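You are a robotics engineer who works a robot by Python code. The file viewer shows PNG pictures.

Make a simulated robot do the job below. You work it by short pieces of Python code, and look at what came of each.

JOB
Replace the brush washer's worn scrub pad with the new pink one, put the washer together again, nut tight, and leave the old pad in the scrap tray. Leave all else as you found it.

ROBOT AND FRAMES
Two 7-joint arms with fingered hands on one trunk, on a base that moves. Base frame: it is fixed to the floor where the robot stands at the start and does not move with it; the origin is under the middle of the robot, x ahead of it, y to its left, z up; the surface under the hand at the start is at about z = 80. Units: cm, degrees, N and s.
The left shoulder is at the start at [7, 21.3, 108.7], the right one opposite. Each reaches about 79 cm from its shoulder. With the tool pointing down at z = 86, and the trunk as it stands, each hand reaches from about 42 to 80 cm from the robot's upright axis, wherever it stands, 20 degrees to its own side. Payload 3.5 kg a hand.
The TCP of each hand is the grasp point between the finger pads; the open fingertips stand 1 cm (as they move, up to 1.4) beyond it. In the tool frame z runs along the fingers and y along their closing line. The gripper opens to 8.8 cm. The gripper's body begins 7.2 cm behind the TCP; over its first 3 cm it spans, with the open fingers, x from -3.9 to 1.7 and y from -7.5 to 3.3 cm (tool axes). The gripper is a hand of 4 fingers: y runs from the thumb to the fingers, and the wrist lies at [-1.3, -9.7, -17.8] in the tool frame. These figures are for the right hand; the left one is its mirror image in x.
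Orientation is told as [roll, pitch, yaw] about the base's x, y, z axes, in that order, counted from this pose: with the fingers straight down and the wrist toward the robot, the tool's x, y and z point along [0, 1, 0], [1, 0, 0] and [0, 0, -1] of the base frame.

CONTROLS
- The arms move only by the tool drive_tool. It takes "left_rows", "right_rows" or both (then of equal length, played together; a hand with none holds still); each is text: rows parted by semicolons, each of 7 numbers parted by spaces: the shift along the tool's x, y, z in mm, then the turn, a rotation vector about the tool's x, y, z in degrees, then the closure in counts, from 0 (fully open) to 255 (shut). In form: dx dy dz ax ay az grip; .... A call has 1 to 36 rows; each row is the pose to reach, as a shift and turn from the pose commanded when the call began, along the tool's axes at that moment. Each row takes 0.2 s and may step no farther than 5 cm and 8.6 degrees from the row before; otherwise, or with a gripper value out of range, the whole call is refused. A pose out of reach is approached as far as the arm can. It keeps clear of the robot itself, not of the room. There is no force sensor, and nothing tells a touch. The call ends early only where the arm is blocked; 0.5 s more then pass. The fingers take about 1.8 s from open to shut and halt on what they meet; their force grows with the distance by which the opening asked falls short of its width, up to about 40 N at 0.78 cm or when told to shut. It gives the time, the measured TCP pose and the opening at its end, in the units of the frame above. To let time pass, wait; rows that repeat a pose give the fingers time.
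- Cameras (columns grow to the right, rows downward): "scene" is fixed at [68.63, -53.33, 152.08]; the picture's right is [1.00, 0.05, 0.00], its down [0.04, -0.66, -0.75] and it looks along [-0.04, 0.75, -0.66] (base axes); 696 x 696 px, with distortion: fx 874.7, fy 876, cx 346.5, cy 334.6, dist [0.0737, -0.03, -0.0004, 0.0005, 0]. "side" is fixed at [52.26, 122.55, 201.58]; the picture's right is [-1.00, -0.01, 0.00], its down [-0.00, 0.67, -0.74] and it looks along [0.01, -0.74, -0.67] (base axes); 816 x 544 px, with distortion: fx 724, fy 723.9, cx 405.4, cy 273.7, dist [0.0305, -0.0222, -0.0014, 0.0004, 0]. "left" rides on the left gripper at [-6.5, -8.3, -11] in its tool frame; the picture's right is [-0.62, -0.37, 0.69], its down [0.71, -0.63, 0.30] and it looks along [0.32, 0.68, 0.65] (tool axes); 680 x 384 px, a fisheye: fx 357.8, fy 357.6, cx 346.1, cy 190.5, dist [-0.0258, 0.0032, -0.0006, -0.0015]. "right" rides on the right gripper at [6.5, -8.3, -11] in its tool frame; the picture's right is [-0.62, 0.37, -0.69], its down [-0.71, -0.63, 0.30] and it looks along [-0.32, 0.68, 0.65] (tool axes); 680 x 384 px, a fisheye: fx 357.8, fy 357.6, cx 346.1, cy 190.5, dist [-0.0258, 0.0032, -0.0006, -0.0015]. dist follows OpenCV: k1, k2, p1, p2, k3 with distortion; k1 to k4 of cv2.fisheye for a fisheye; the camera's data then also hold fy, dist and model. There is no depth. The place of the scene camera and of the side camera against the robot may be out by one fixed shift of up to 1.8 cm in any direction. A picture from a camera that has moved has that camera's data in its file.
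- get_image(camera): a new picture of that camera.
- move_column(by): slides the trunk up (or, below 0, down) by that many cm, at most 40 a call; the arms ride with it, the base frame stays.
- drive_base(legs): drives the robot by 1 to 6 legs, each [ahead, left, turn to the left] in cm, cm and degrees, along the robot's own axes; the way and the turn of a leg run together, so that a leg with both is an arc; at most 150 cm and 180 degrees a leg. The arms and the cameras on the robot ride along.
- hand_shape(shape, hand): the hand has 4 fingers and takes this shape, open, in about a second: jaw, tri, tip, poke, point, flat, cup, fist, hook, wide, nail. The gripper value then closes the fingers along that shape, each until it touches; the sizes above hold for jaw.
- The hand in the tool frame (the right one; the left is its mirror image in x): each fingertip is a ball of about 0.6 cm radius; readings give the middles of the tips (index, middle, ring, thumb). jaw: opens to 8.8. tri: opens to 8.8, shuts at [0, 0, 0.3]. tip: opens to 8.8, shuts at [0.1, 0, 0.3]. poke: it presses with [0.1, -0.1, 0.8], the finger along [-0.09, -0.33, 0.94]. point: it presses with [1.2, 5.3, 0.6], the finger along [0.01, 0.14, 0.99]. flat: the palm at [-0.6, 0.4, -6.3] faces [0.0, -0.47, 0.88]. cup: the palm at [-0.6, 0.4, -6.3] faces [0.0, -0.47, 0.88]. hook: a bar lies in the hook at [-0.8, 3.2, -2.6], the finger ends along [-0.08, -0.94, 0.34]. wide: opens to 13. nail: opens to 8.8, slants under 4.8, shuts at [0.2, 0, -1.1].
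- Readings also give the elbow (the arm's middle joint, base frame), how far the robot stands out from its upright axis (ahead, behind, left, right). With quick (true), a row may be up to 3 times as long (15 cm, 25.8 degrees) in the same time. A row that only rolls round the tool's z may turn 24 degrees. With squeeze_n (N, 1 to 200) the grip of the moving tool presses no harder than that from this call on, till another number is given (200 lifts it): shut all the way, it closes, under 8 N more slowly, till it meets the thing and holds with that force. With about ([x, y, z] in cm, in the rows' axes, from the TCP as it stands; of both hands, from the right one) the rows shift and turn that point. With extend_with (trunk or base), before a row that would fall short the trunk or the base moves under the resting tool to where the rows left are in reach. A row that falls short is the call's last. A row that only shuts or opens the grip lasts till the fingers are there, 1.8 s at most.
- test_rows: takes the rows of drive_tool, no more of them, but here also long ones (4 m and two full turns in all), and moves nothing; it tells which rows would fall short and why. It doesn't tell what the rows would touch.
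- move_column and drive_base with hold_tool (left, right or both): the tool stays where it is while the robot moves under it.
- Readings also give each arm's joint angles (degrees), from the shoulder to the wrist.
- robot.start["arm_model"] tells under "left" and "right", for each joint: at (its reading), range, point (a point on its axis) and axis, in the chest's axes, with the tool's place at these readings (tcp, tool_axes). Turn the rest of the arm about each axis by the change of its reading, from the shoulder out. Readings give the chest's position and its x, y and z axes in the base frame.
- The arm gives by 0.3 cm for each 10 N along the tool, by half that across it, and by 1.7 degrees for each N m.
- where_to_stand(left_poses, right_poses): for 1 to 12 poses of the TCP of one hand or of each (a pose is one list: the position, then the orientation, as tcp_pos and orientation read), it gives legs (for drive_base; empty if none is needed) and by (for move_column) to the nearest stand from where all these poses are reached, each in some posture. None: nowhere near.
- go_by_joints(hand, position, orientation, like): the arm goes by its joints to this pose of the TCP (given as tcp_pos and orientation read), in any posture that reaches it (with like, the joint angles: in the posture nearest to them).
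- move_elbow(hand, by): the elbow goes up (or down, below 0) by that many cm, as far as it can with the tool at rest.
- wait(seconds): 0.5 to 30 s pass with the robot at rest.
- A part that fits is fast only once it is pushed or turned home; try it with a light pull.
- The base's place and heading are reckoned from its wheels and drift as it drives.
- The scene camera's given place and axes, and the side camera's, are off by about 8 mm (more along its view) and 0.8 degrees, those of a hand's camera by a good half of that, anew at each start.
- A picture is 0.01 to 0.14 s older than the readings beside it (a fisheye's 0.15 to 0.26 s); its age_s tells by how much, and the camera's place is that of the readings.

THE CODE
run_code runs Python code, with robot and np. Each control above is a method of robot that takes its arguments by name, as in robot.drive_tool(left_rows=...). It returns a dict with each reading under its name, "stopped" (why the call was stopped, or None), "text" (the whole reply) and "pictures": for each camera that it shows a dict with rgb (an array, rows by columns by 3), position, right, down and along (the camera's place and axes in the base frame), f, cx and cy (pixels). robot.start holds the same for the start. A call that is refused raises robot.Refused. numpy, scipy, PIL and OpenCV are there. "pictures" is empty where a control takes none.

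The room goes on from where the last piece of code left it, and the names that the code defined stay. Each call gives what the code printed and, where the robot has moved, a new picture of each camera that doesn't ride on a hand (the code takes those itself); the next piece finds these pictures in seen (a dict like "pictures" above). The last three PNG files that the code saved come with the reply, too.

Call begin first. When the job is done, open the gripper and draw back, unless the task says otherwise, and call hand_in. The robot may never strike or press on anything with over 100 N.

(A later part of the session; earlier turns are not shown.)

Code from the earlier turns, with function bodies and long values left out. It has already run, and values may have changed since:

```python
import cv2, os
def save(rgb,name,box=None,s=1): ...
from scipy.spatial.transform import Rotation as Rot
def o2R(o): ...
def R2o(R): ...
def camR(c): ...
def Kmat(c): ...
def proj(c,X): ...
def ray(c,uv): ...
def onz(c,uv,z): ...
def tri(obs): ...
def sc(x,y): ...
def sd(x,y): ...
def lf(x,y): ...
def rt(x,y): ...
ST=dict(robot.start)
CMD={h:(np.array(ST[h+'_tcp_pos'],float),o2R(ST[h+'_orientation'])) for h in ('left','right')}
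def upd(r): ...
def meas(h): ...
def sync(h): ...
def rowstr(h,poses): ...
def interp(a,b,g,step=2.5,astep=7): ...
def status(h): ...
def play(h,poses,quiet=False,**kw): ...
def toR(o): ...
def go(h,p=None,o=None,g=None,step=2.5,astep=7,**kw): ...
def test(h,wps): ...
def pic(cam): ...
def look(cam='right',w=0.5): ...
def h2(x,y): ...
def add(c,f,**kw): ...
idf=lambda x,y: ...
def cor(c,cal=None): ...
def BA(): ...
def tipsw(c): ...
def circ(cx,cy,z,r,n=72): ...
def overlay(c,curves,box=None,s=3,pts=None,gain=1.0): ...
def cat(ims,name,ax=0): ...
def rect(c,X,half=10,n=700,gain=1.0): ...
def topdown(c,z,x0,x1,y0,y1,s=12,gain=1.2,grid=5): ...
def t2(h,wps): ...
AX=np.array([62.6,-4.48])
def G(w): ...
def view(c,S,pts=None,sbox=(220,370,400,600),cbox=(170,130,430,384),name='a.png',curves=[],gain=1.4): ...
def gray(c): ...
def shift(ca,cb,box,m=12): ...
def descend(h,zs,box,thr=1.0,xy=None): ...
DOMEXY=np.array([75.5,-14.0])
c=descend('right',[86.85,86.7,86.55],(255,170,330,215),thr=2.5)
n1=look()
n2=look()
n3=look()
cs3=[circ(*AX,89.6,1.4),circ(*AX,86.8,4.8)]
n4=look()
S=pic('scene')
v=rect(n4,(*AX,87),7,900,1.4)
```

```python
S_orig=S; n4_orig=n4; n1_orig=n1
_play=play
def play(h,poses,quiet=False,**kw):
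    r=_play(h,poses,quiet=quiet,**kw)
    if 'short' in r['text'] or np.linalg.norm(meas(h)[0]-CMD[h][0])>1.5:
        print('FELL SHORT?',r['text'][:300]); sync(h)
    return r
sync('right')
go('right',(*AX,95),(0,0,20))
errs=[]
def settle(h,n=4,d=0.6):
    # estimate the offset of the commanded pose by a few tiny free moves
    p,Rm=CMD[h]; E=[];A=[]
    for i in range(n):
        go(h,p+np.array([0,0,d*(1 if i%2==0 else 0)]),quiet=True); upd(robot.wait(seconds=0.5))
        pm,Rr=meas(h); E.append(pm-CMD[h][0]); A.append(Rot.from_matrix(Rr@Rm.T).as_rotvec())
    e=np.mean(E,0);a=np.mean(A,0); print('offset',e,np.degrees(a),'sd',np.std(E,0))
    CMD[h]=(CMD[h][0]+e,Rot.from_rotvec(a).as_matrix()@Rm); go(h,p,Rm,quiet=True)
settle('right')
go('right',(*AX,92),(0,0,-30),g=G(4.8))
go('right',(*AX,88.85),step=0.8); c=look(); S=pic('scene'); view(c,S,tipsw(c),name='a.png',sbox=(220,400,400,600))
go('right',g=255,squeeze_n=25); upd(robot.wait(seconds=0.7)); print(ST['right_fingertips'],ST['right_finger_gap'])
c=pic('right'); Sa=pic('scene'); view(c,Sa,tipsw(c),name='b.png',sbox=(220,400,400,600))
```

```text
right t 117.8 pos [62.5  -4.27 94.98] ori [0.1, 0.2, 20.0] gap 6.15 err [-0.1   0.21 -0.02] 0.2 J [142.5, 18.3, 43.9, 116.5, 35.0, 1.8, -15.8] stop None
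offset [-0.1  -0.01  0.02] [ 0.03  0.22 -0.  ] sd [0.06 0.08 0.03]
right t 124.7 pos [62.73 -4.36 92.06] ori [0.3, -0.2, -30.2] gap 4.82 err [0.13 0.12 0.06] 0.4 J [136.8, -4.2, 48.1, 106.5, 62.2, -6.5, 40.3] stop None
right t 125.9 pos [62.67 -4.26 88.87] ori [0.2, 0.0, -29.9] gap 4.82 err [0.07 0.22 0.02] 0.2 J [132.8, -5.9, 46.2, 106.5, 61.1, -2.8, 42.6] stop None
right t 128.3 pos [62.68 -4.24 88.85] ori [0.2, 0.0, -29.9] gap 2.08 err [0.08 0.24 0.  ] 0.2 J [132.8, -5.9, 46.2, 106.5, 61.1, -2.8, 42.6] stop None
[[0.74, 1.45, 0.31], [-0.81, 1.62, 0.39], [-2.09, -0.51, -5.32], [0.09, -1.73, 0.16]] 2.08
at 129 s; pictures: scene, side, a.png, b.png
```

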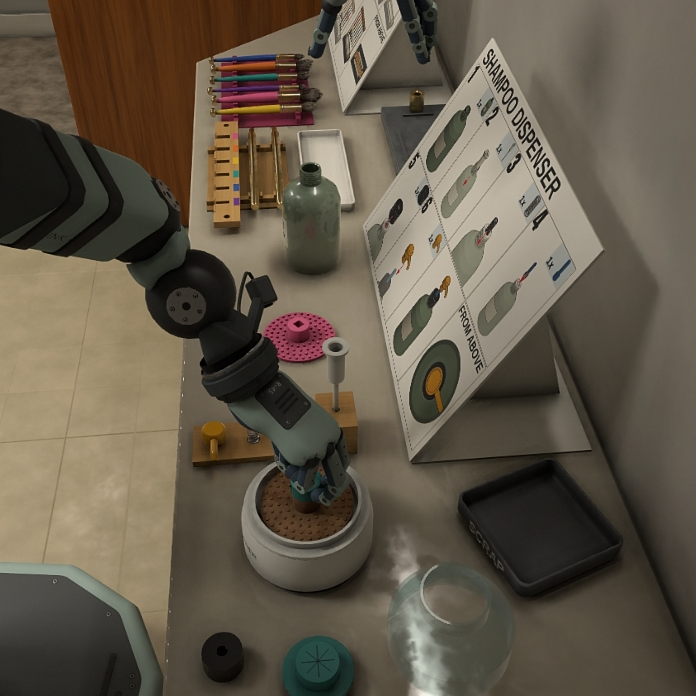

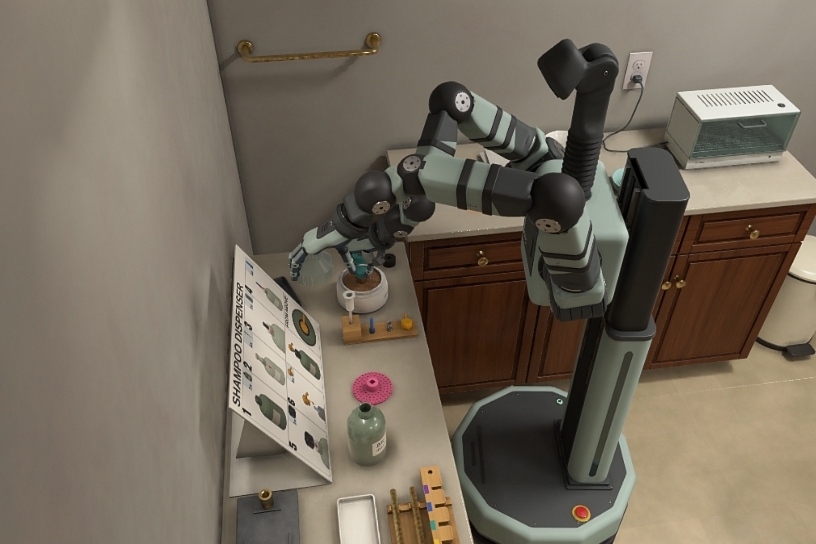

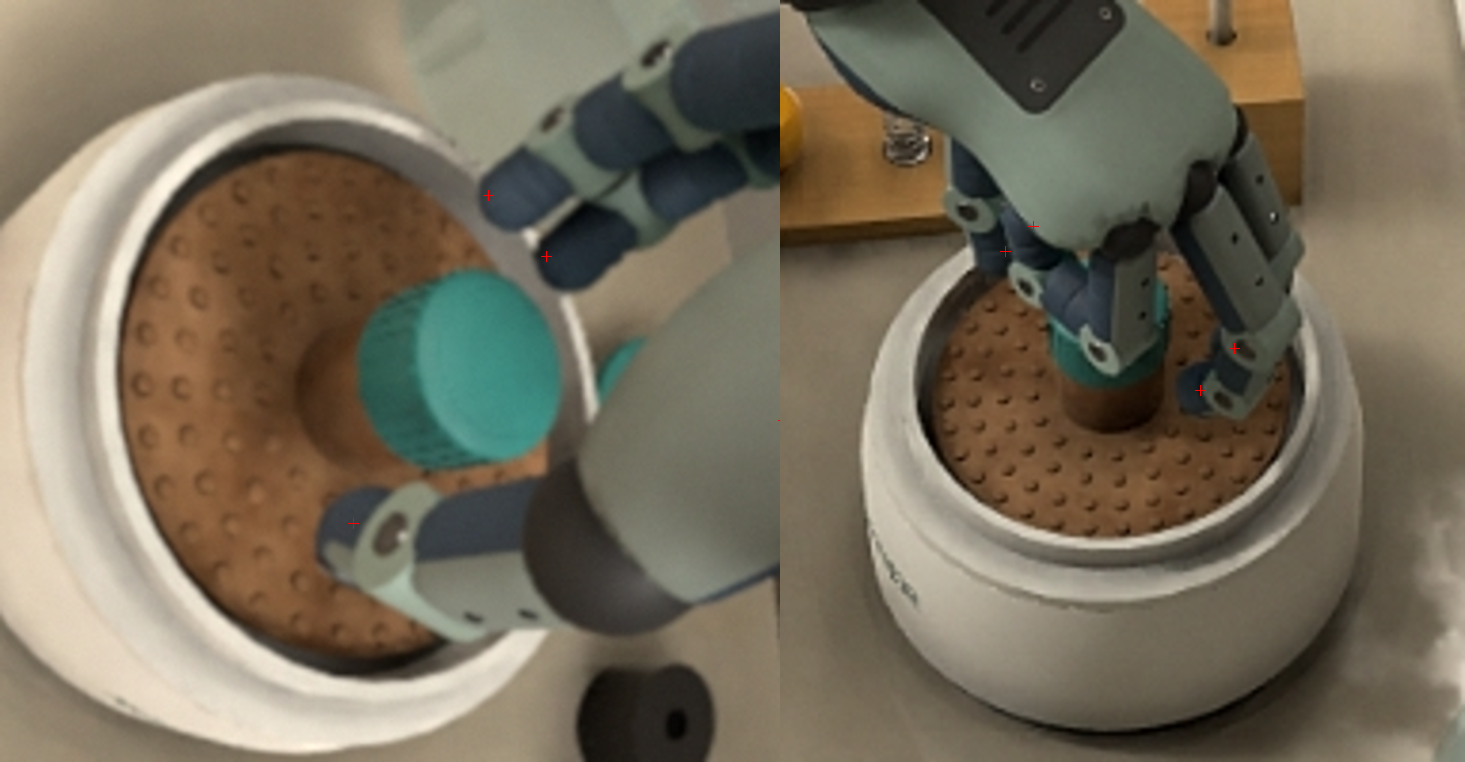

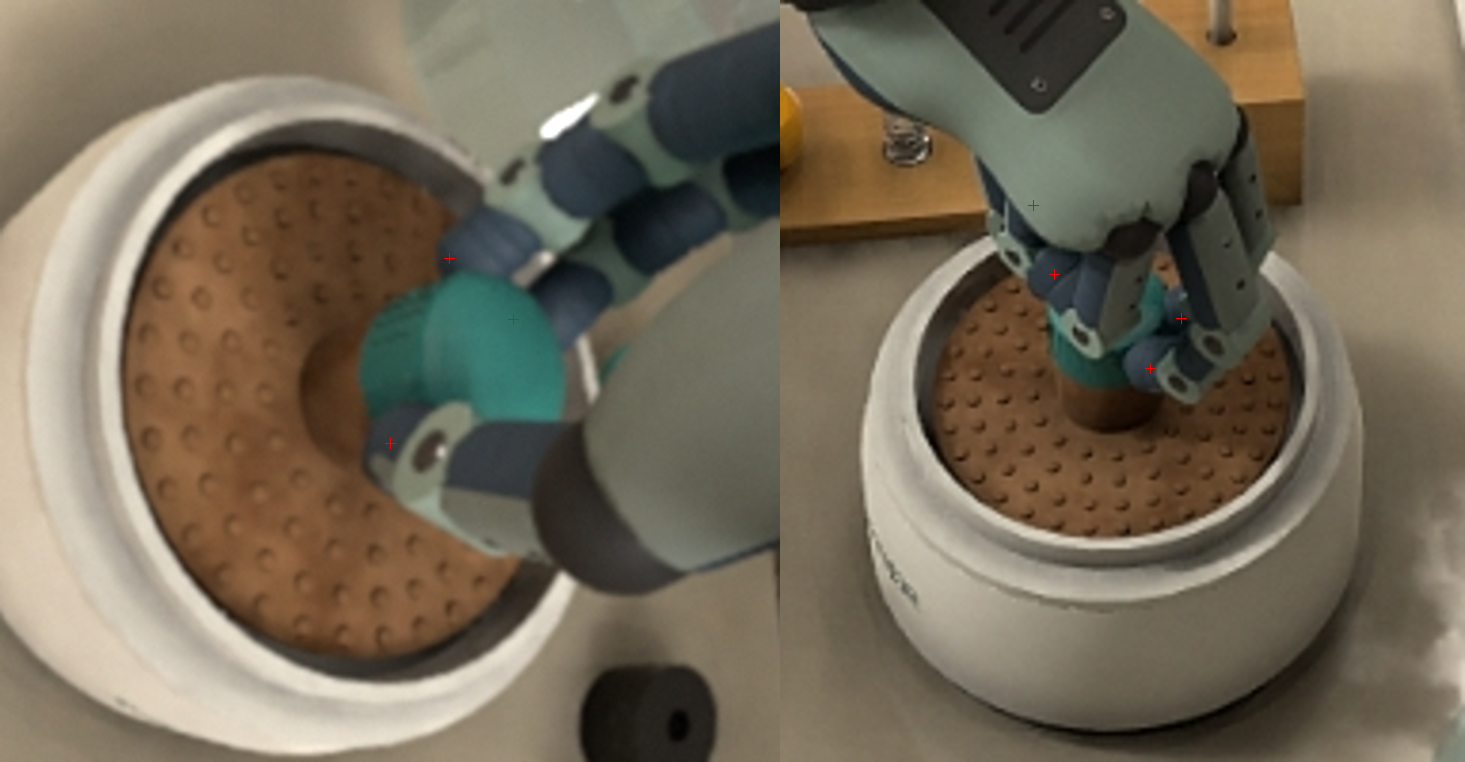

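```python
def polar(c,z,r0,r1,ax=None,na=720,nr=24):
    ax=AX if ax is None else ax
    A,Rr=np.meshgrid(np.arange(na)*2*np.pi/na,np.linspace(r0,r1,nr))
    uv=proj(cor(c),np.c_[ax[0]+(Rr*np.cos(A)).ravel(),ax[1]+(Rr*np.sin(A)).ravel(),np.full(A.size,z)]).reshape(nr,na,2).astype(np.float32)
    g=gray(c); g=g-cv2.GaussianBlur(g,(0,0),3)
    return cv2.remap(g,uv[...,0],uv[...,1],cv2.INTER_LINEAR)
def padrot(Sa,Sb,z=85.85,a0=215,a1=290,rng=40):
    A=polar(Sa,z,1.8,3.4);B=polar(Sb,z,1.8,3.4); idx=np.arange(a0*2,a1*2); out=[]
    for d in range(-rng*2,rng*2+1):
        a=A[:,(idx-d)%720];b=B[:,idx%720]; out.append(np.corrcoef(a.ravel(),b.ravel())[0,1])
    i=int(np.argmax(out)); return (i/2-rng,round(out[i],2))
def basechk(Sb,Sa=None):
    Sa=Sa or S_orig
    print(' label',shift(Sa,Sb,(240,540,265,565),6),'bottom',shift(Sa,Sb,(270,570,350,598),6),'right',shift(Sa,Sb,(352,530,380,570),6))
go('right',g=G(4.0),quiet=True); upd(robot.wait(seconds=0.5))
CMD['right']=(CMD['right'][0]+np.array([.08,.2,0]),CMD['right'][1])
go('right',(*AX,88.85))
go('right',g=255,squeeze_n=25); upd(robot.wait(seconds=0.7)); print(ST['right_fingertips'],ST['right_finger_gap'])
ca=pic('right'); Sa=pic('scene'); basechk(Sa); print(padrot(S_orig,Sa))
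go('right',o=(0,0,-5),astep=3); cb=look(); Sb=pic('scene'); basechk(Sb); print(padrot(Sa,Sb)); print(ST['right_fingertips'],ST['right_finger_gap'])
view(ca,Sa,None,name='a.png',sbox=(220,400,400,600));view(cb,Sb,None,name='b.png',sbox=(220,400,400,600))
```

```text
right t 131.7 pos [62.47 -4.49 88.87] ori [0.3, -0.2, -30.2] gap 4.06 err [-0.13 -0.01  0.02] 0.4 J [132.9, -5.6, 46.1, 106.9, 61.1, -2.7, 42.6] stop None
right t 133.0 pos [62.6  -4.55 88.86] ori [0.2, 0.0, -29.9] gap 2.13 err [ 0.   -0.07  0.01] 0.2 J [132.9, -5.6, 46.1, 107.0, 61.0, -2.7, 42.6] stop None
[[0.81, 1.51, 0.29], [-0.68, 1.53, 0.28], [-2.13, -0.56, -5.21], [-0.06, -1.77, 0.2]] 1.78
 label [ 0.05 -0.15  1.  ] bottom [ 0.06 -0.09  0.99] right [0.1  0.2  0.99]
(0.0, np.float64(0.99))
right t 136.0 pos [62.61 -4.58 88.85] ori [0.1, -0.5, -5.4] gap 1.7 err [ 0.01 -0.1   0.  ] 0.6 J [134.9, 4.2, 43.5, 115.3, 47.7, 10.1, 18.3] stop None
 label [ 0.06 -0.16  1.  ] bottom [ 0.11 -0.12  0.99] right [0.15 0.28 0.99]
(0.0, np.float64(0.99))
[[0.55, 1.51, 0.23], [-0.91, 1.38, 0.28], [-2.05, -0.32, -5.49], [-0.18, -1.68, 0.19]] 1.73
at 136 s; pictures: scene, side, a.png, b.png
```

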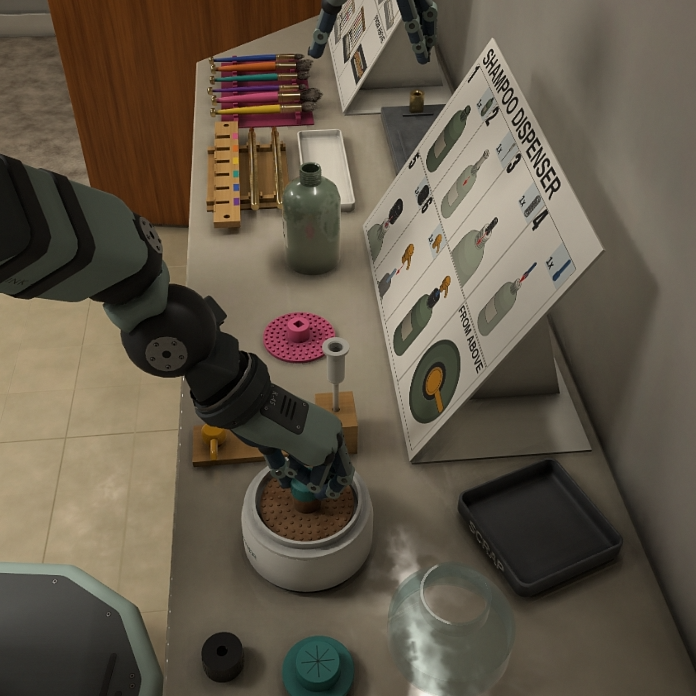

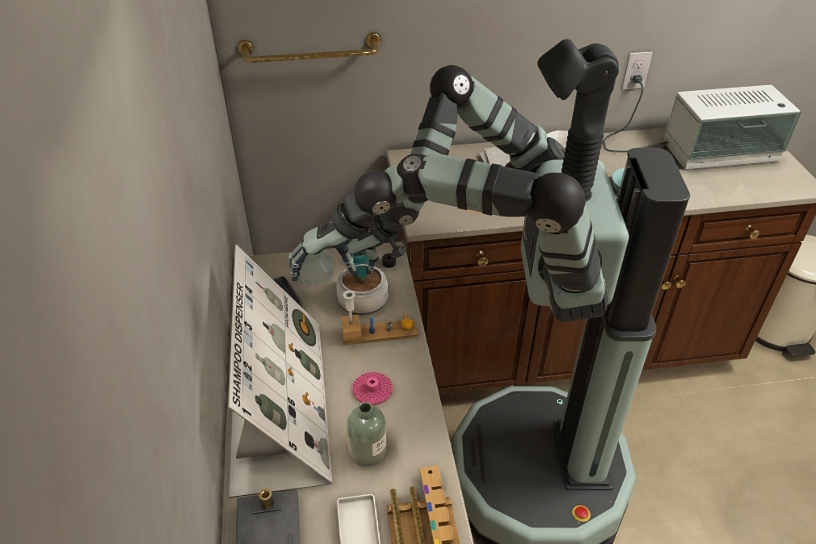

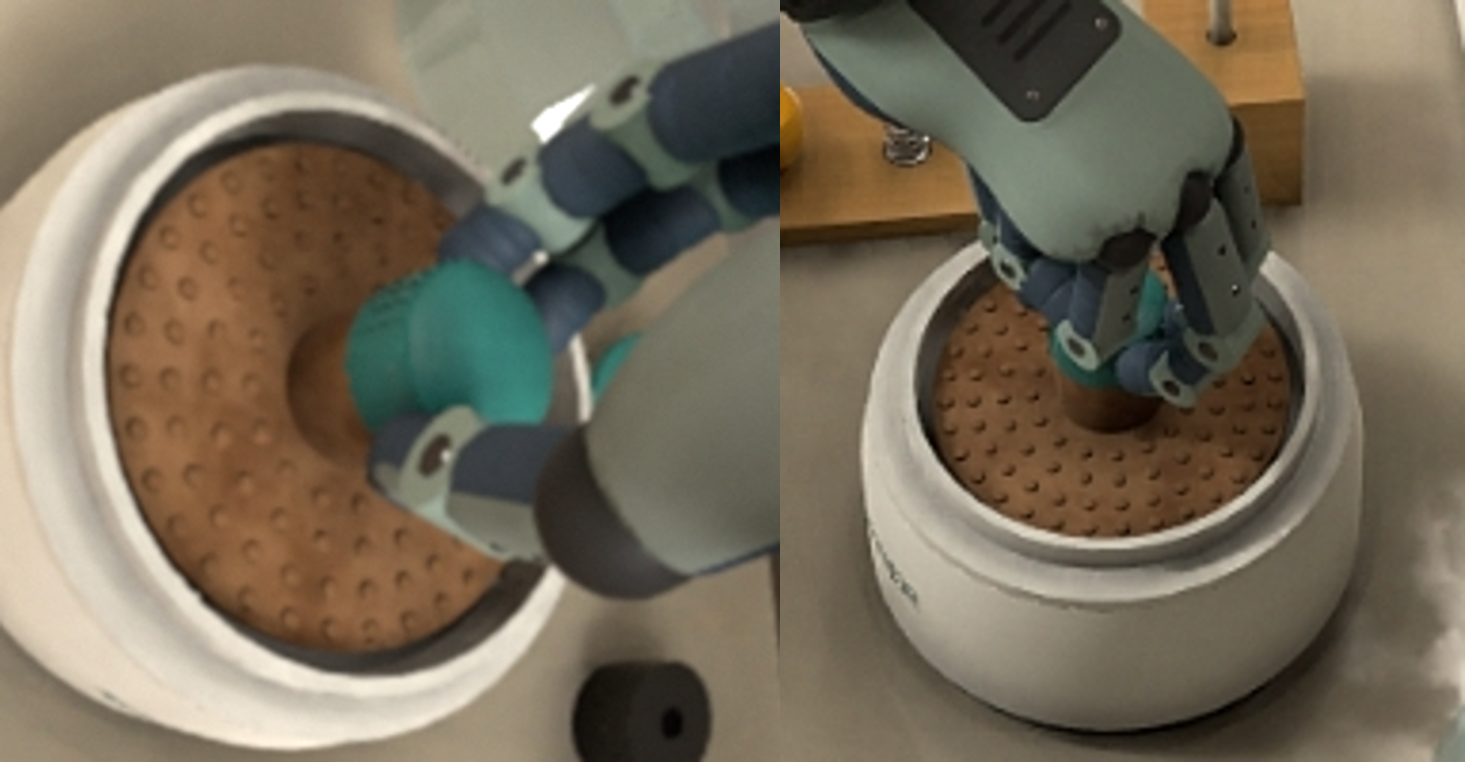

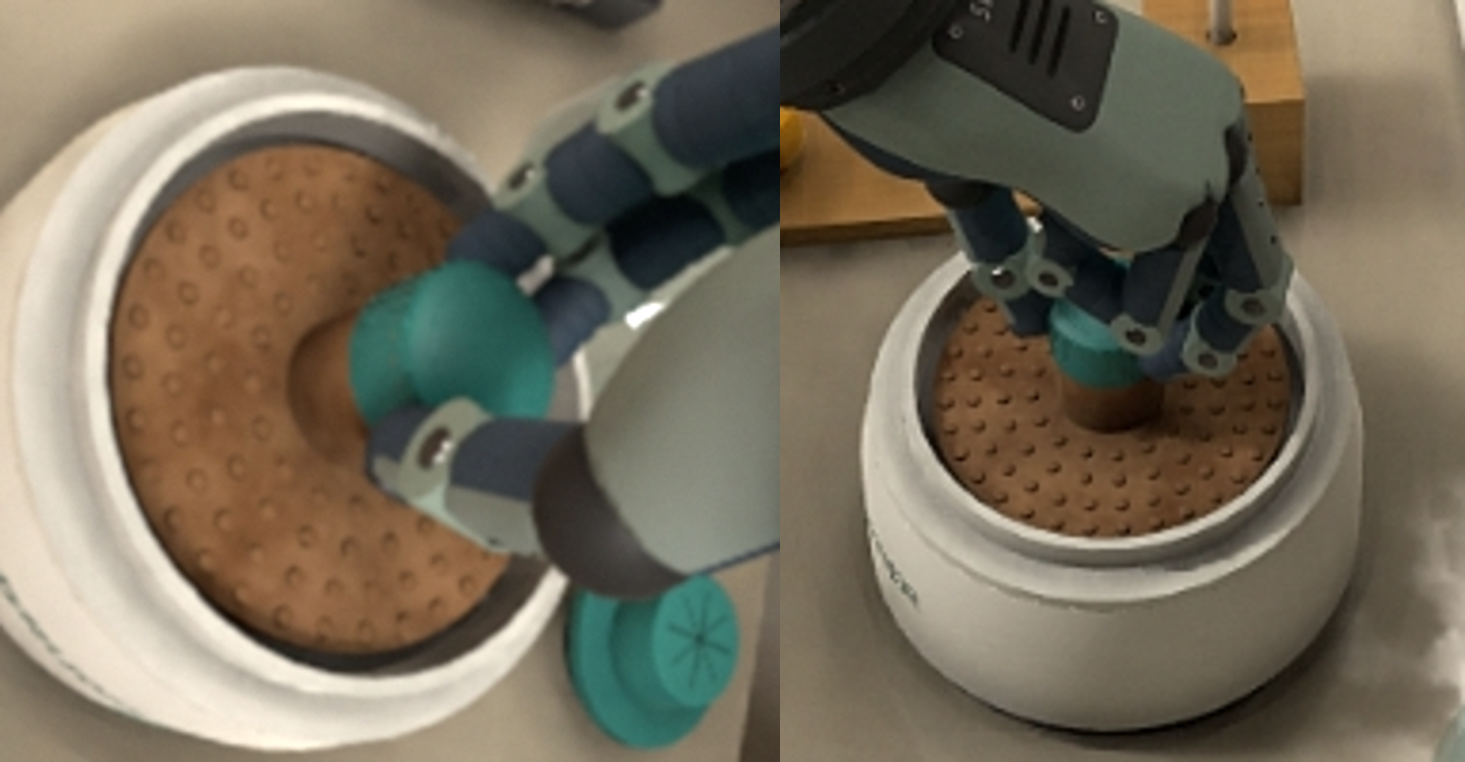

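```python
seq=[ca,cb]
for y in (35,75,120):
    go('right',o=(0,0,y),astep=5); c=look(); Sb=pic('scene'); basechk(Sb); print(padrot(Sa,Sb),ST['right_fingertips'],ST['right_finger_gap']); seq.append(c)
cat([overlay(c,[],(270,200,370,290),3.1,None,1.8) for c in seq],'a.png')
view(c,Sb,None,name='b.png',sbox=(220,400,400,600))
```

```text
right t 138.5 pos [62.64 -4.47 88.92] ori [-0.2, -0.4, 35.0] gap 1.69 err [0.04 0.01 0.07] 0.4 J [134.0, 20.6, 36.4, 115.9, 19.9, 6.9, -36.2] stop None
 label [ 0.05 -0.14  1.  ] bottom [ 0.12 -0.1   0.99] right [0.15 0.28 0.99]
(0.0, np.float64(0.99)) [[0.71, 1.49, 0.25], [-0.69, 1.47, 0.37], [-2.05, -0.32, -5.49], [-0.29, -1.64, 0.19]] 1.71
right t 140.9 pos [62.76 -4.58 88.86] ori [-0.4, -0.3, 74.9] gap 1.71 err [ 0.16 -0.1   0.01] 0.5 J [129.2, 24.1, 32.5, 102.6, 4.0, -22.8, -76.1] stop None
 label [ 0.06 -0.14  1.  ] bottom [ 0.13 -0.09  0.99] right [0.16 0.29 0.99]
(0.0, np.float64(0.99)) [[0.66, 1.59, 0.24], [-0.69, 1.47, 0.37], [-2.05, -0.32, -5.49], [0.07, -1.58, 0.08]] 1.71
right t 143.7 pos [62.78 -4.62 88.8 ] ori [-0.3, -0.3, 120.2] gap 1.74 err [ 0.18 -0.14 -0.05] 0.5 J [121.7, 13.0, 28.2, 79.8, -8.5, -60.8, -104.2] stop None
 label [ 0.05 -0.15  1.  ] bottom [ 0.15 -0.1   0.99] right [0.17 0.34 0.99]
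(0.0, np.float64(0.94)) [[0.69, 1.64, 0.3], [-0.77, 1.45, 0.23], [-2.05, -0.32, -5.49], [-0.04, -1.65, 0.17]] 1.74
at 144 s; pictures: scene, side, a.png, b.png
```

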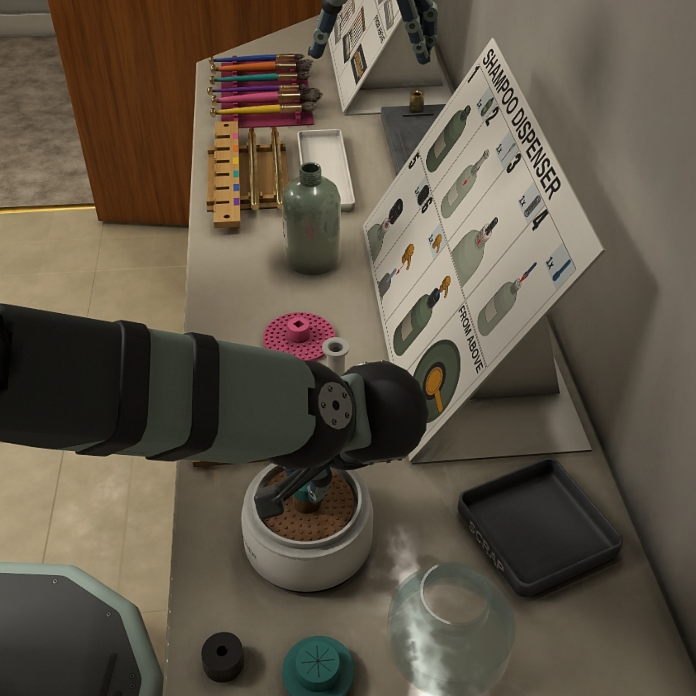

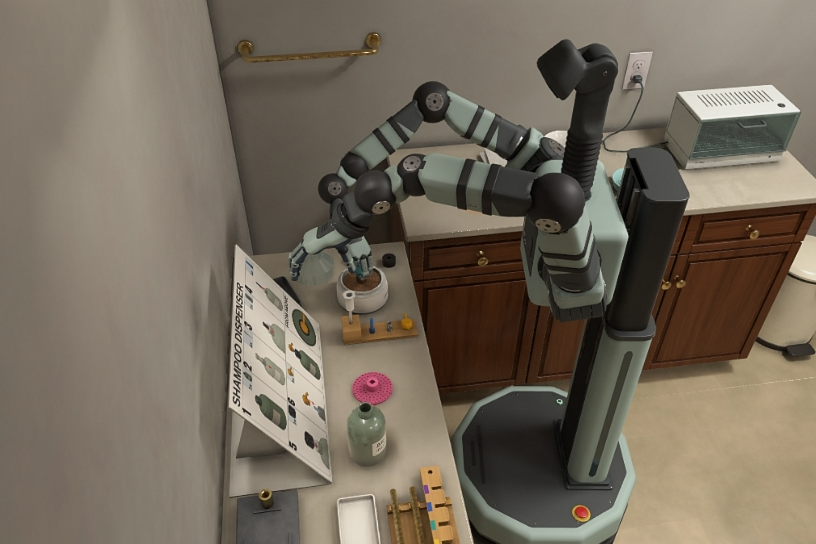

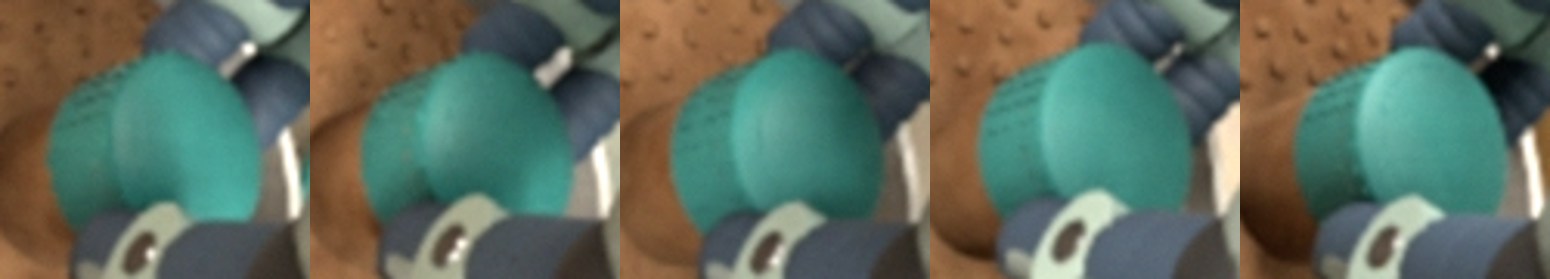

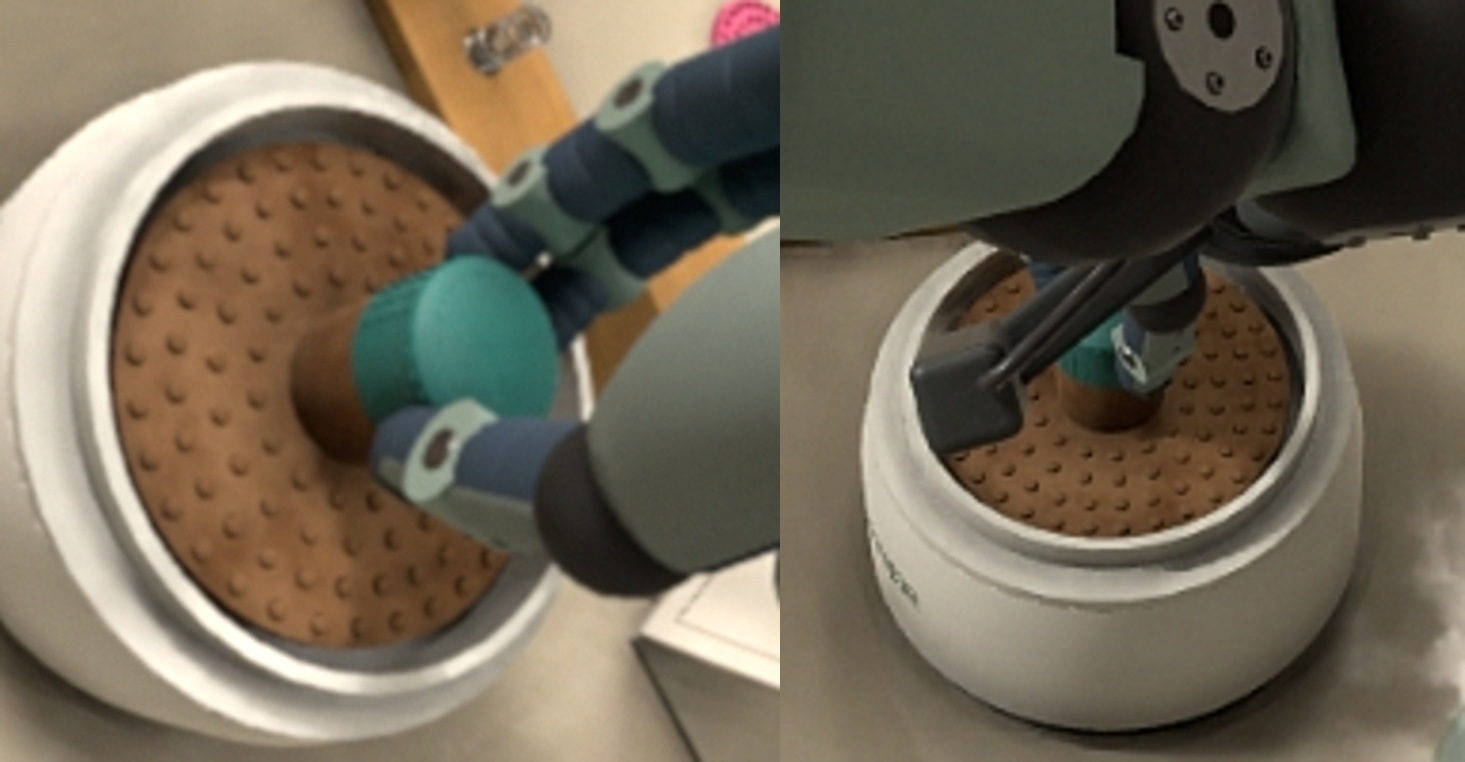

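```python
def nutpos(S,box=(280,455,335,515)):
    a=np.asarray(S['rgb']).astype(float)[box[1]:box[3],box[0]:box[2]]
    t=(a[...,1]-a[...,0])/(a[...,1]+a[...,0]+1); w=np.clip((t+0.1)/0.3,0,1); w[cv2.dilate((t>0.15).astype(np.uint8),np.ones((3,3)))==0]=0
    yy,xx=np.mgrid[box[1]:box[3],box[0]:box[2]]
    col=w[:,int(round((w*xx).sum()/w.sum()))-box[0]-4:][:,:9].mean(1); ys=np.where(col>.5)[0]
    mid=(ys[0]+ys[-1])//2; top=box[1]+mid-col[:mid].sum(); bot=box[1]+mid+col[mid:].sum()
    return np.array([(w*xx).sum()/w.sum(),(w*yy).sum()/w.sum(),w.sum(),top,bot])
print('px per cm',proj(cor(S_orig),[(*AX,88),(*AX,89)]))
go('right',g=G(4.4),quiet=True); upd(robot.wait(seconds=0.5))
go('right',(*AX,96),step=2,quiet=True)
go('right',(*AX,97),(0,0,20),astep=8); c=look(); S=pic('scene'); print(nutpos(S_orig),nutpos(S)); basechk(S)
cat([overlay(x,[],(275,450,340,525),9,None,1.6) for x in(S_orig,S)],'a.png')
```

```text
px per cm [[305.64 487.61]
 [305.39 480.54]]
right t 150.4 pos [62.59 -4.67 97.09] ori [0.2, -0.1, 20.0] gap 4.44 err [-0.01 -0.19  0.09] 0.2 J [147.1, 17.2, 40.8, 116.2, 31.7, -1.8, -15.0] stop None
[305.77 483.8  919.53 467.32 501.57] [305.75 483.53 921.   466.88 501.46]
 label [ 0.06 -0.11  0.99] bottom [ 0.09 -0.1   0.99] right [0.19 0.35 0.99]
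at 151 s; pictures: scene, side, a.png
```

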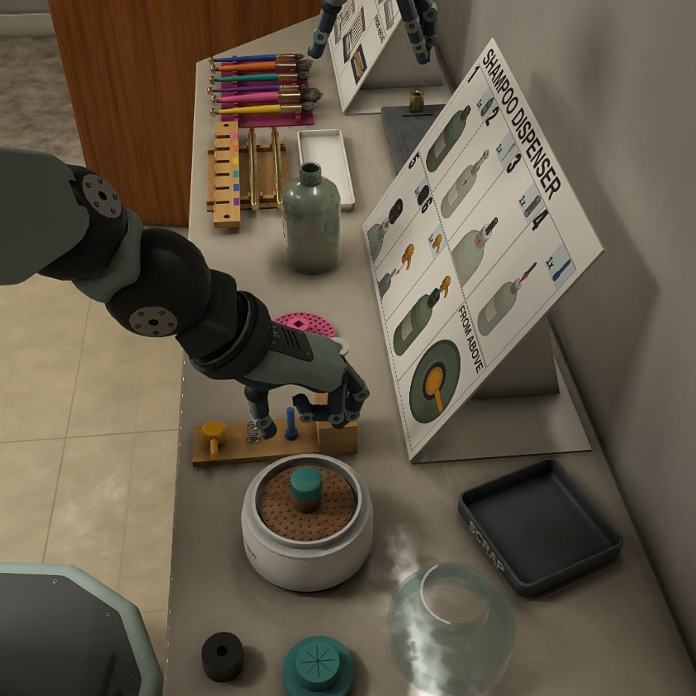

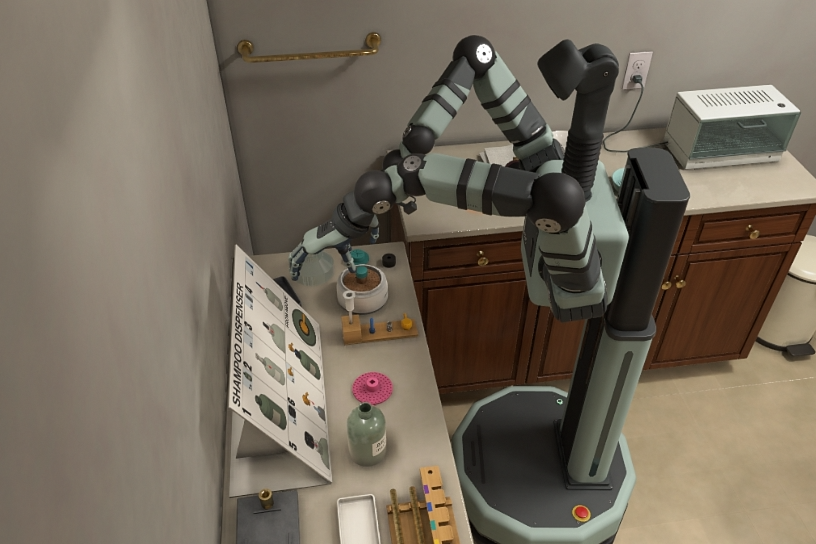

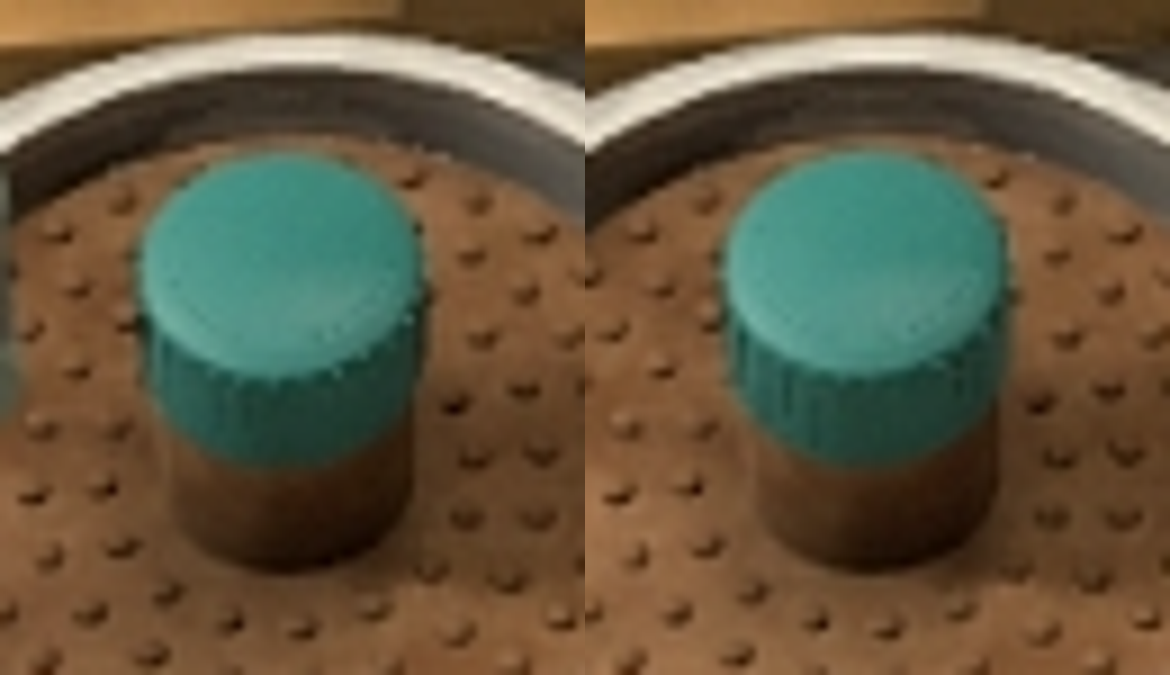

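```python
import time; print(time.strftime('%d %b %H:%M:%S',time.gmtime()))
NUT0=nutpos(S_orig)
def nutrise(S): return (NUT0[[1,3,4]]-nutpos(S)[[1,3,4]])/7.07
def pulltest(d=0.2):
    p=CMD['right'][0].copy(); a=look(); z0=meas('right')[0][2]
    go('right',p+np.array([0,0,d]),quiet=True); b=look()
    sn=shift(a,b,(300,222,350,258)); sp=shift(a,b,(220,200,265,320))
    print(' pull dz %.2f'%(meas('right')[0][2]-z0),'nut',sn,'pad',sp)
    return p,sn,sp,a,b
def unstroke(z,rise=0.04,sq=20):
    go('right',(*AX,92),(0,0,-30),g=G(4.4),astep=8,quiet=True)
    go('right',(*AX,z),step=1,quiet=True)
    go('right',g=255,squeeze_n=sq,quiet=True); upd(robot.wait(seconds=0.7))
    print(' grip',meas('right')[0],ST['right_fingertips'])
    go('right',(*AX,z+rise),(0,0,120),astep=6,quiet=True)
    print(' end',meas('right')[0],ST['right_orientation'],ST['right_fingertips'])
def letgo():
    go('right',g=G(4.4),quiet=True); upd(robot.wait(seconds=0.5))
    go('right',(*AX,95),step=2,quiet=True)
    go('right',(*AX,97),(0,0,20),astep=8,quiet=True); upd(robot.wait(seconds=0.5)); S=pic('scene'); print(' rise',nutrise(S),nutpos(S)); basechk(S); return S
unstroke(88.9)
p,sn,sp,a,b=pulltest(0.2); go('right',p,quiet=True)
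S2=letgo()
cat([overlay(x,[],(275,450,340,525),7,None,1.6) for x in(S_orig,S,S2)],'a.png')
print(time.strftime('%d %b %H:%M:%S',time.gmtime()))
```

```text
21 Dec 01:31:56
 grip [62.68 -4.55 88.83] [[0.69, 1.49, 0.4], [-0.82, 1.51, 0.25], [-2.04, -0.59, -5.2], [-0.03, -1.79, 0.23]]
 end [62.63 -4.58 88.84] [-0.4, -0.1, 120.4] [[0.78, 1.36, 0.39], [-0.76, 1.63, 0.34], [-2.26, -0.38, -5.5], [0.0, -1.69, 0.29]]
 pull dz 0.04 nut [-0.75  0.27  0.99] pad [-0.46  0.44  0.98]
 rise [0.08 0.11 0.05] [305.78 483.24 923.16 466.55 501.2 ]
 label [ 0.06 -0.12  0.99] bottom [ 0.11 -0.1   0.99] right [0.17 0.32 0.99]
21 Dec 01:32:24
at 171 s; pictures: scene, side, a.png
```

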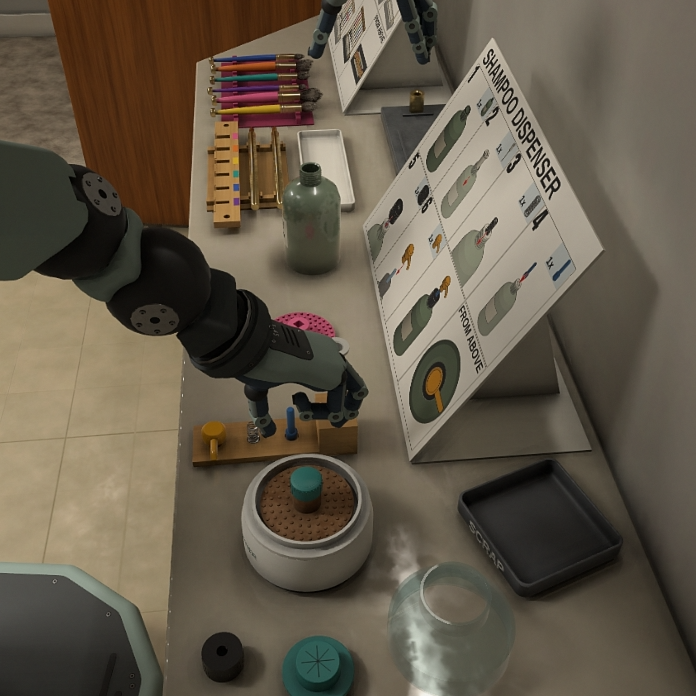

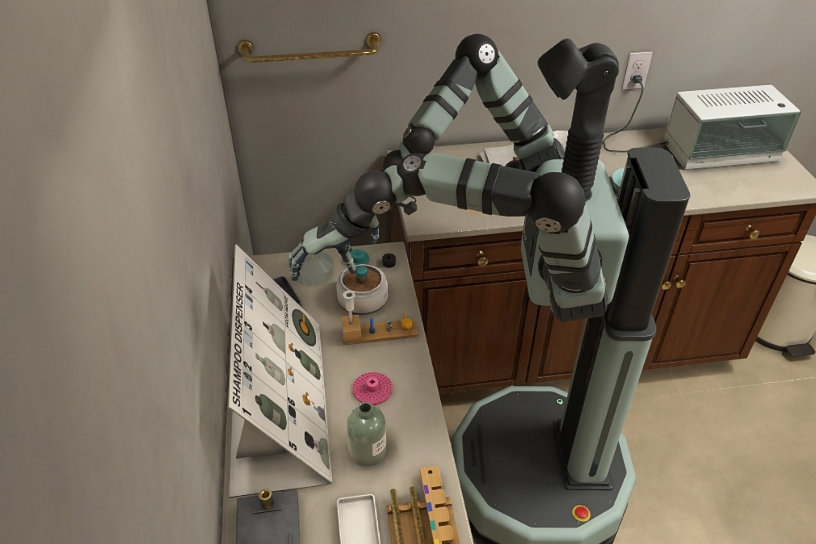

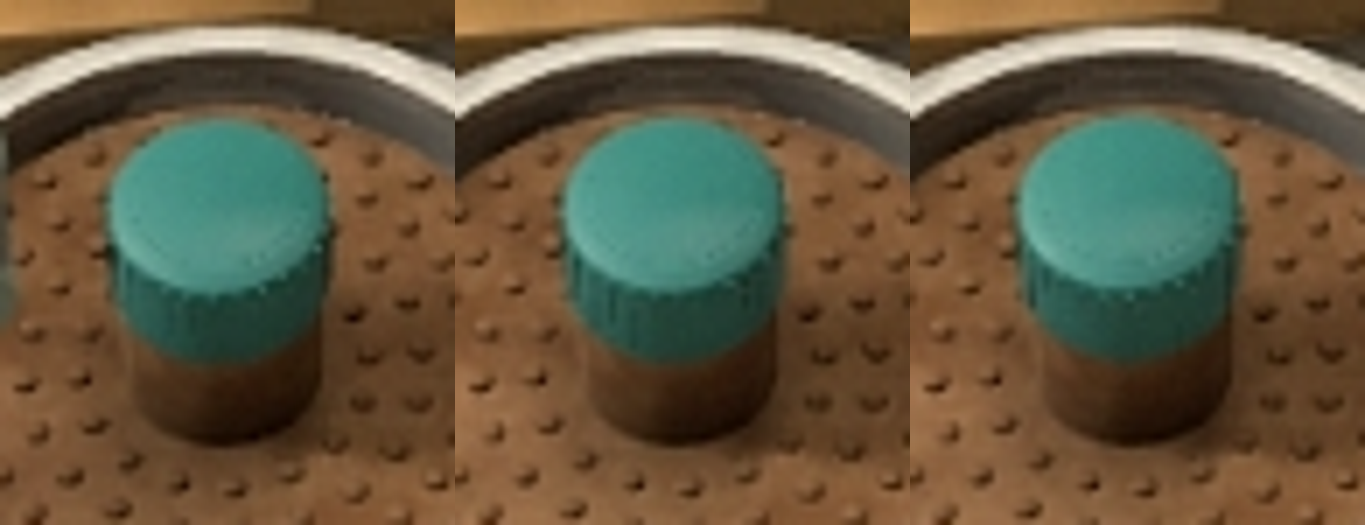

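```python
nst=2; free=False
for k in range(3):
    z=88.85+0.04*nst
    unstroke(z); nst+=1
    p,sn,sp,a,b=pulltest(0.2)
    if sn[0]-sp[0]>0.9 or sp[0]<-1.5: free=True; print('maybe free after',nst); break
    go('right',p,quiet=True); S2=letgo()
cat([overlay(x,[],(200,170,400,340),3.5,None,1.6) for x in(a,b)],'a.png')
```

```text
grip [62.57 -4.53 88.96] [[0.8, 1.48, 0.39], [-0.84, 1.47, 0.29], [-2.12, -0.51, -5.28], [-0.05, -1.73, 0.24]]
 end [62.67 -4.43 89.09] [-0.1, -0.2, 120.2] [[0.8, 1.48, 0.39], [-0.73, 1.5, 0.32], [-2.09, -0.45, -5.48], [-0.05, -1.69, 0.2]]
 pull dz 0.01 nut [-0.09  0.1   1.  ] pad [-0.01  0.09  1.  ]
 rise [0.12 0.14 0.12] [305.75 482.92 919.59 466.33 500.71]
 label [ 0.06 -0.13  0.99] bottom [ 0.09 -0.1   0.99] right [0.17 0.33 0.99]
 grip [62.64 -4.63 88.93] [[0.77, 1.55, 0.35], [-0.8, 1.49, 0.31], [-2.09, -0.65, -5.15], [-0.13, -1.82, 0.1]]
 end [62.63 -4.52 88.92] [-0.5, -0.2, 120.2] [[0.58, 1.61, 0.29], [-0.8, 1.49, 0.31], [-2.08, -0.41, -5.5], [-0.12, -1.66, 0.22]]
 pull dz 0.03 nut [-0.25  0.4   0.99] pad [-0.12  0.25  0.99]
 rise [0.17 0.23 0.14] [305.73 482.59 926.22 465.7  500.56]
 label [ 0.06 -0.11  1.  ] bottom [ 0.1  -0.11  0.99] right [0.17 0.34 0.99]
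 grip [62.62 -4.49 89.23] [[0.84, 1.47, 0.47], [-0.81, 1.55, 0.27], [-2.12, -0.5, -5.39], [-0.01, -1.73, 0.27]]
 end [62.61 -4.56 89.08] [-0.1, -0.3, 119.9] [[0.72, 1.54, 0.32], [-0.79, 1.51, 0.45], [-2.16, -0.31, -5.49], [-0.08, -1.68, 0.21]]
 pull dz 0.03 nut [-0.58 -0.05  0.99] pad [-0.41  0.24  0.98]
 rise [0.21 0.27 0.18] [305.73 482.28 926.95 465.4  500.28]
 label [ 0.06 -0.11  0.99] bottom [ 0.12 -0.1   0.99] right [0.16 0.31 0.99]
at 231 s; pictures: scene, side, a.png
```

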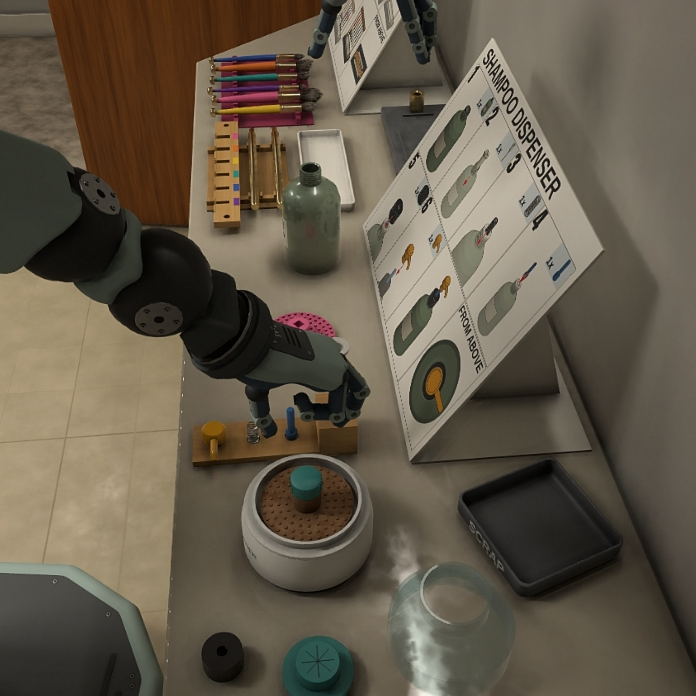

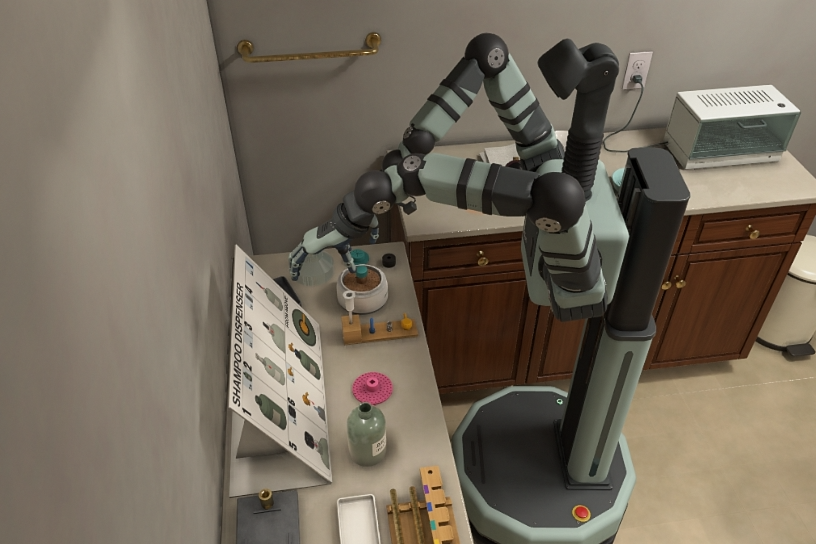

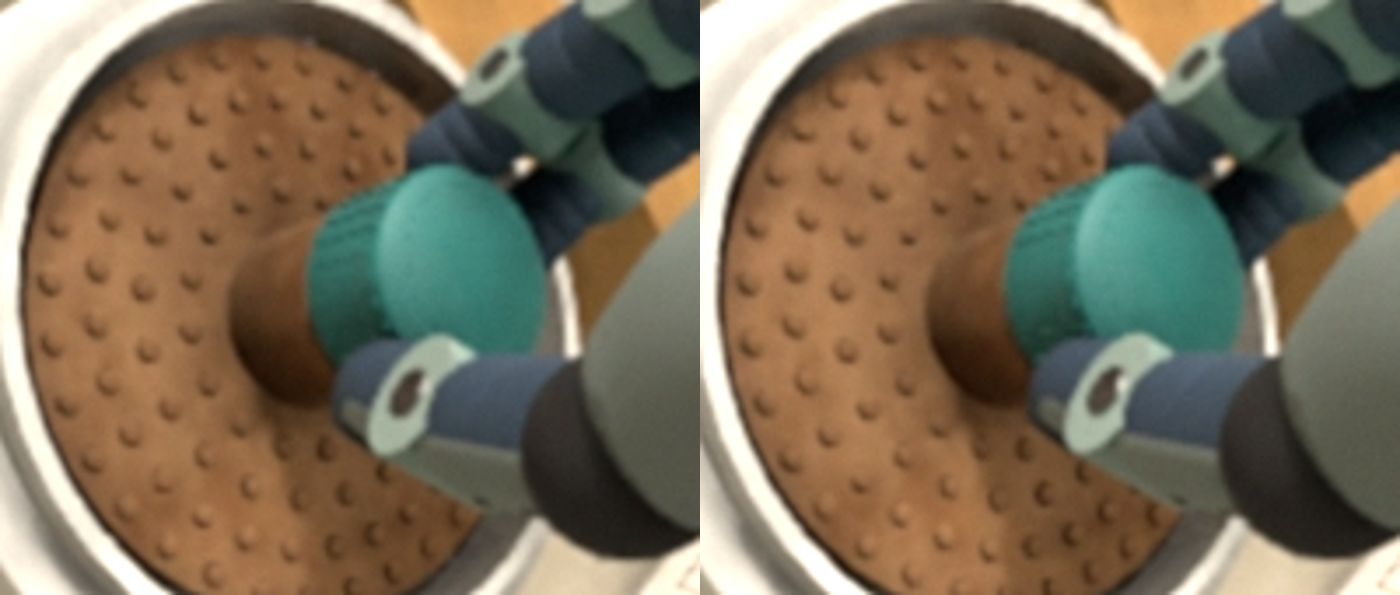

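```python
for k in range(4):
    z=88.85+0.042*nst
    unstroke(z); nst+=1
    p,sn,sp,a,b=pulltest(0.22)
    if sn[0]-sp[0]>0.7 or sp[0]<-1.3: free=True; print('maybe free after',nst); break
    go('right',p,quiet=True); S2=letgo()
status('right'); print(ST['chest position'])
cat([overlay(x,[],(200,170,400,340),3.5,None,1.6) for x in(a,b)],'a.png')
```

```text
grip [62.54 -4.61 89.16] [[0.75, 1.52, 0.3], [-0.74, 1.55, 0.27], [-2.2, -0.38, -5.63], [0.07, -1.68, 0.26]]
 end [62.75 -4.45 89.08] [-0.3, -0.3, 120.0] [[0.75, 1.52, 0.3], [-0.72, 1.72, 0.29], [-2.2, -0.38, -5.63], [-0.04, -1.58, 0.18]]
 pull dz -0.02 nut [-0.36  0.63  0.99] pad [-0.27  0.44  0.98]
 rise [0.27 0.38 0.22] [305.72 481.89 937.43 464.62 500.04]
 label [ 0.06 -0.12  0.99] bottom [ 0.11 -0.11  0.99] right [0.17 0.33 0.99]
 grip [62.54 -4.58 88.93] [[0.89, 1.54, 0.47], [-0.78, 1.37, 0.33], [-2.12, -0.4, -5.41], [-0.02, -1.63, 0.24]]
 end [62.76 -4.39 89.12] [-0.6, -0.1, 120.0] [[0.65, 1.38, 0.26], [-0.78, 1.52, 0.3], [-2.06, -0.25, -5.47], [-0.12, -1.7, 0.21]]
 pull dz 0.03 nut [-0.32  0.13  1.  ] pad [ 0.04 -0.    1.  ]
 rise [0.32 0.42 0.25] [305.66 481.57 937.11 464.35 499.79]
 label [ 0.07 -0.15  0.99] bottom [ 0.09 -0.11  0.99] right [0.17 0.34 0.99]
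 grip [62.67 -4.62 89.14] [[0.77, 1.6, 0.23], [-0.72, 1.47, 0.28], [-2.19, -0.57, -5.21], [0.02, -1.82, 0.21]]
 end [62.86 -4.44 89.13] [-0.3, 0.0, 120.4] [[0.77, 1.6, 0.23], [-0.72, 1.47, 0.28], [-2.12, -0.29, -5.48], [0.02, -1.64, 0.21]]
 pull dz 0.01 nut [-0.16  0.81  1.  ] pad [-0.07  0.82  0.99]
 rise [0.35 0.49 0.26] [305.73 481.31 946.61 463.86 499.7 ]
 label [ 0.06 -0.13  0.99] bottom [ 0.09 -0.11  0.99] right [0.15 0.3  0.99]
 grip [62.53 -4.73 89.09] [[0.77, 1.58, 0.3], [-0.64, 1.38, 0.28], [-2.06, -0.59, -5.25], [-0.09, -1.79, 0.19]]
 end [62.69 -4.53 89.28] [-0.3, -0.2, 120.4] [[0.68, 1.54, 0.35], [-0.82, 1.5, 0.26], [-2.05, -0.43, -5.5], [-0.06, -1.68, 0.18]]
 pull dz 0.01 nut [0.13 0.21 1.  ] pad [ 0.33 -0.01  0.98]
 rise [0.39 0.52 0.29] [305.69 481.05 950.2  463.63 499.56]
 label [ 0.07 -0.13  0.99] bottom [ 0.09 -0.11  0.99] right [0.17 0.32 0.99]
right t 313.3 pos [62.57 -4.56 96.98] ori [0.1, -0.1, 20.0] gap 4.44 err [-0.03 -0.08 -0.02] 0.1 J [154.4, 6.1, 27.1, 116.7, 14.6, -3.6, -9.0] stop None
[13.18, 2.02, 108.64]
at 313 s; pictures: scene, side, a.png
```

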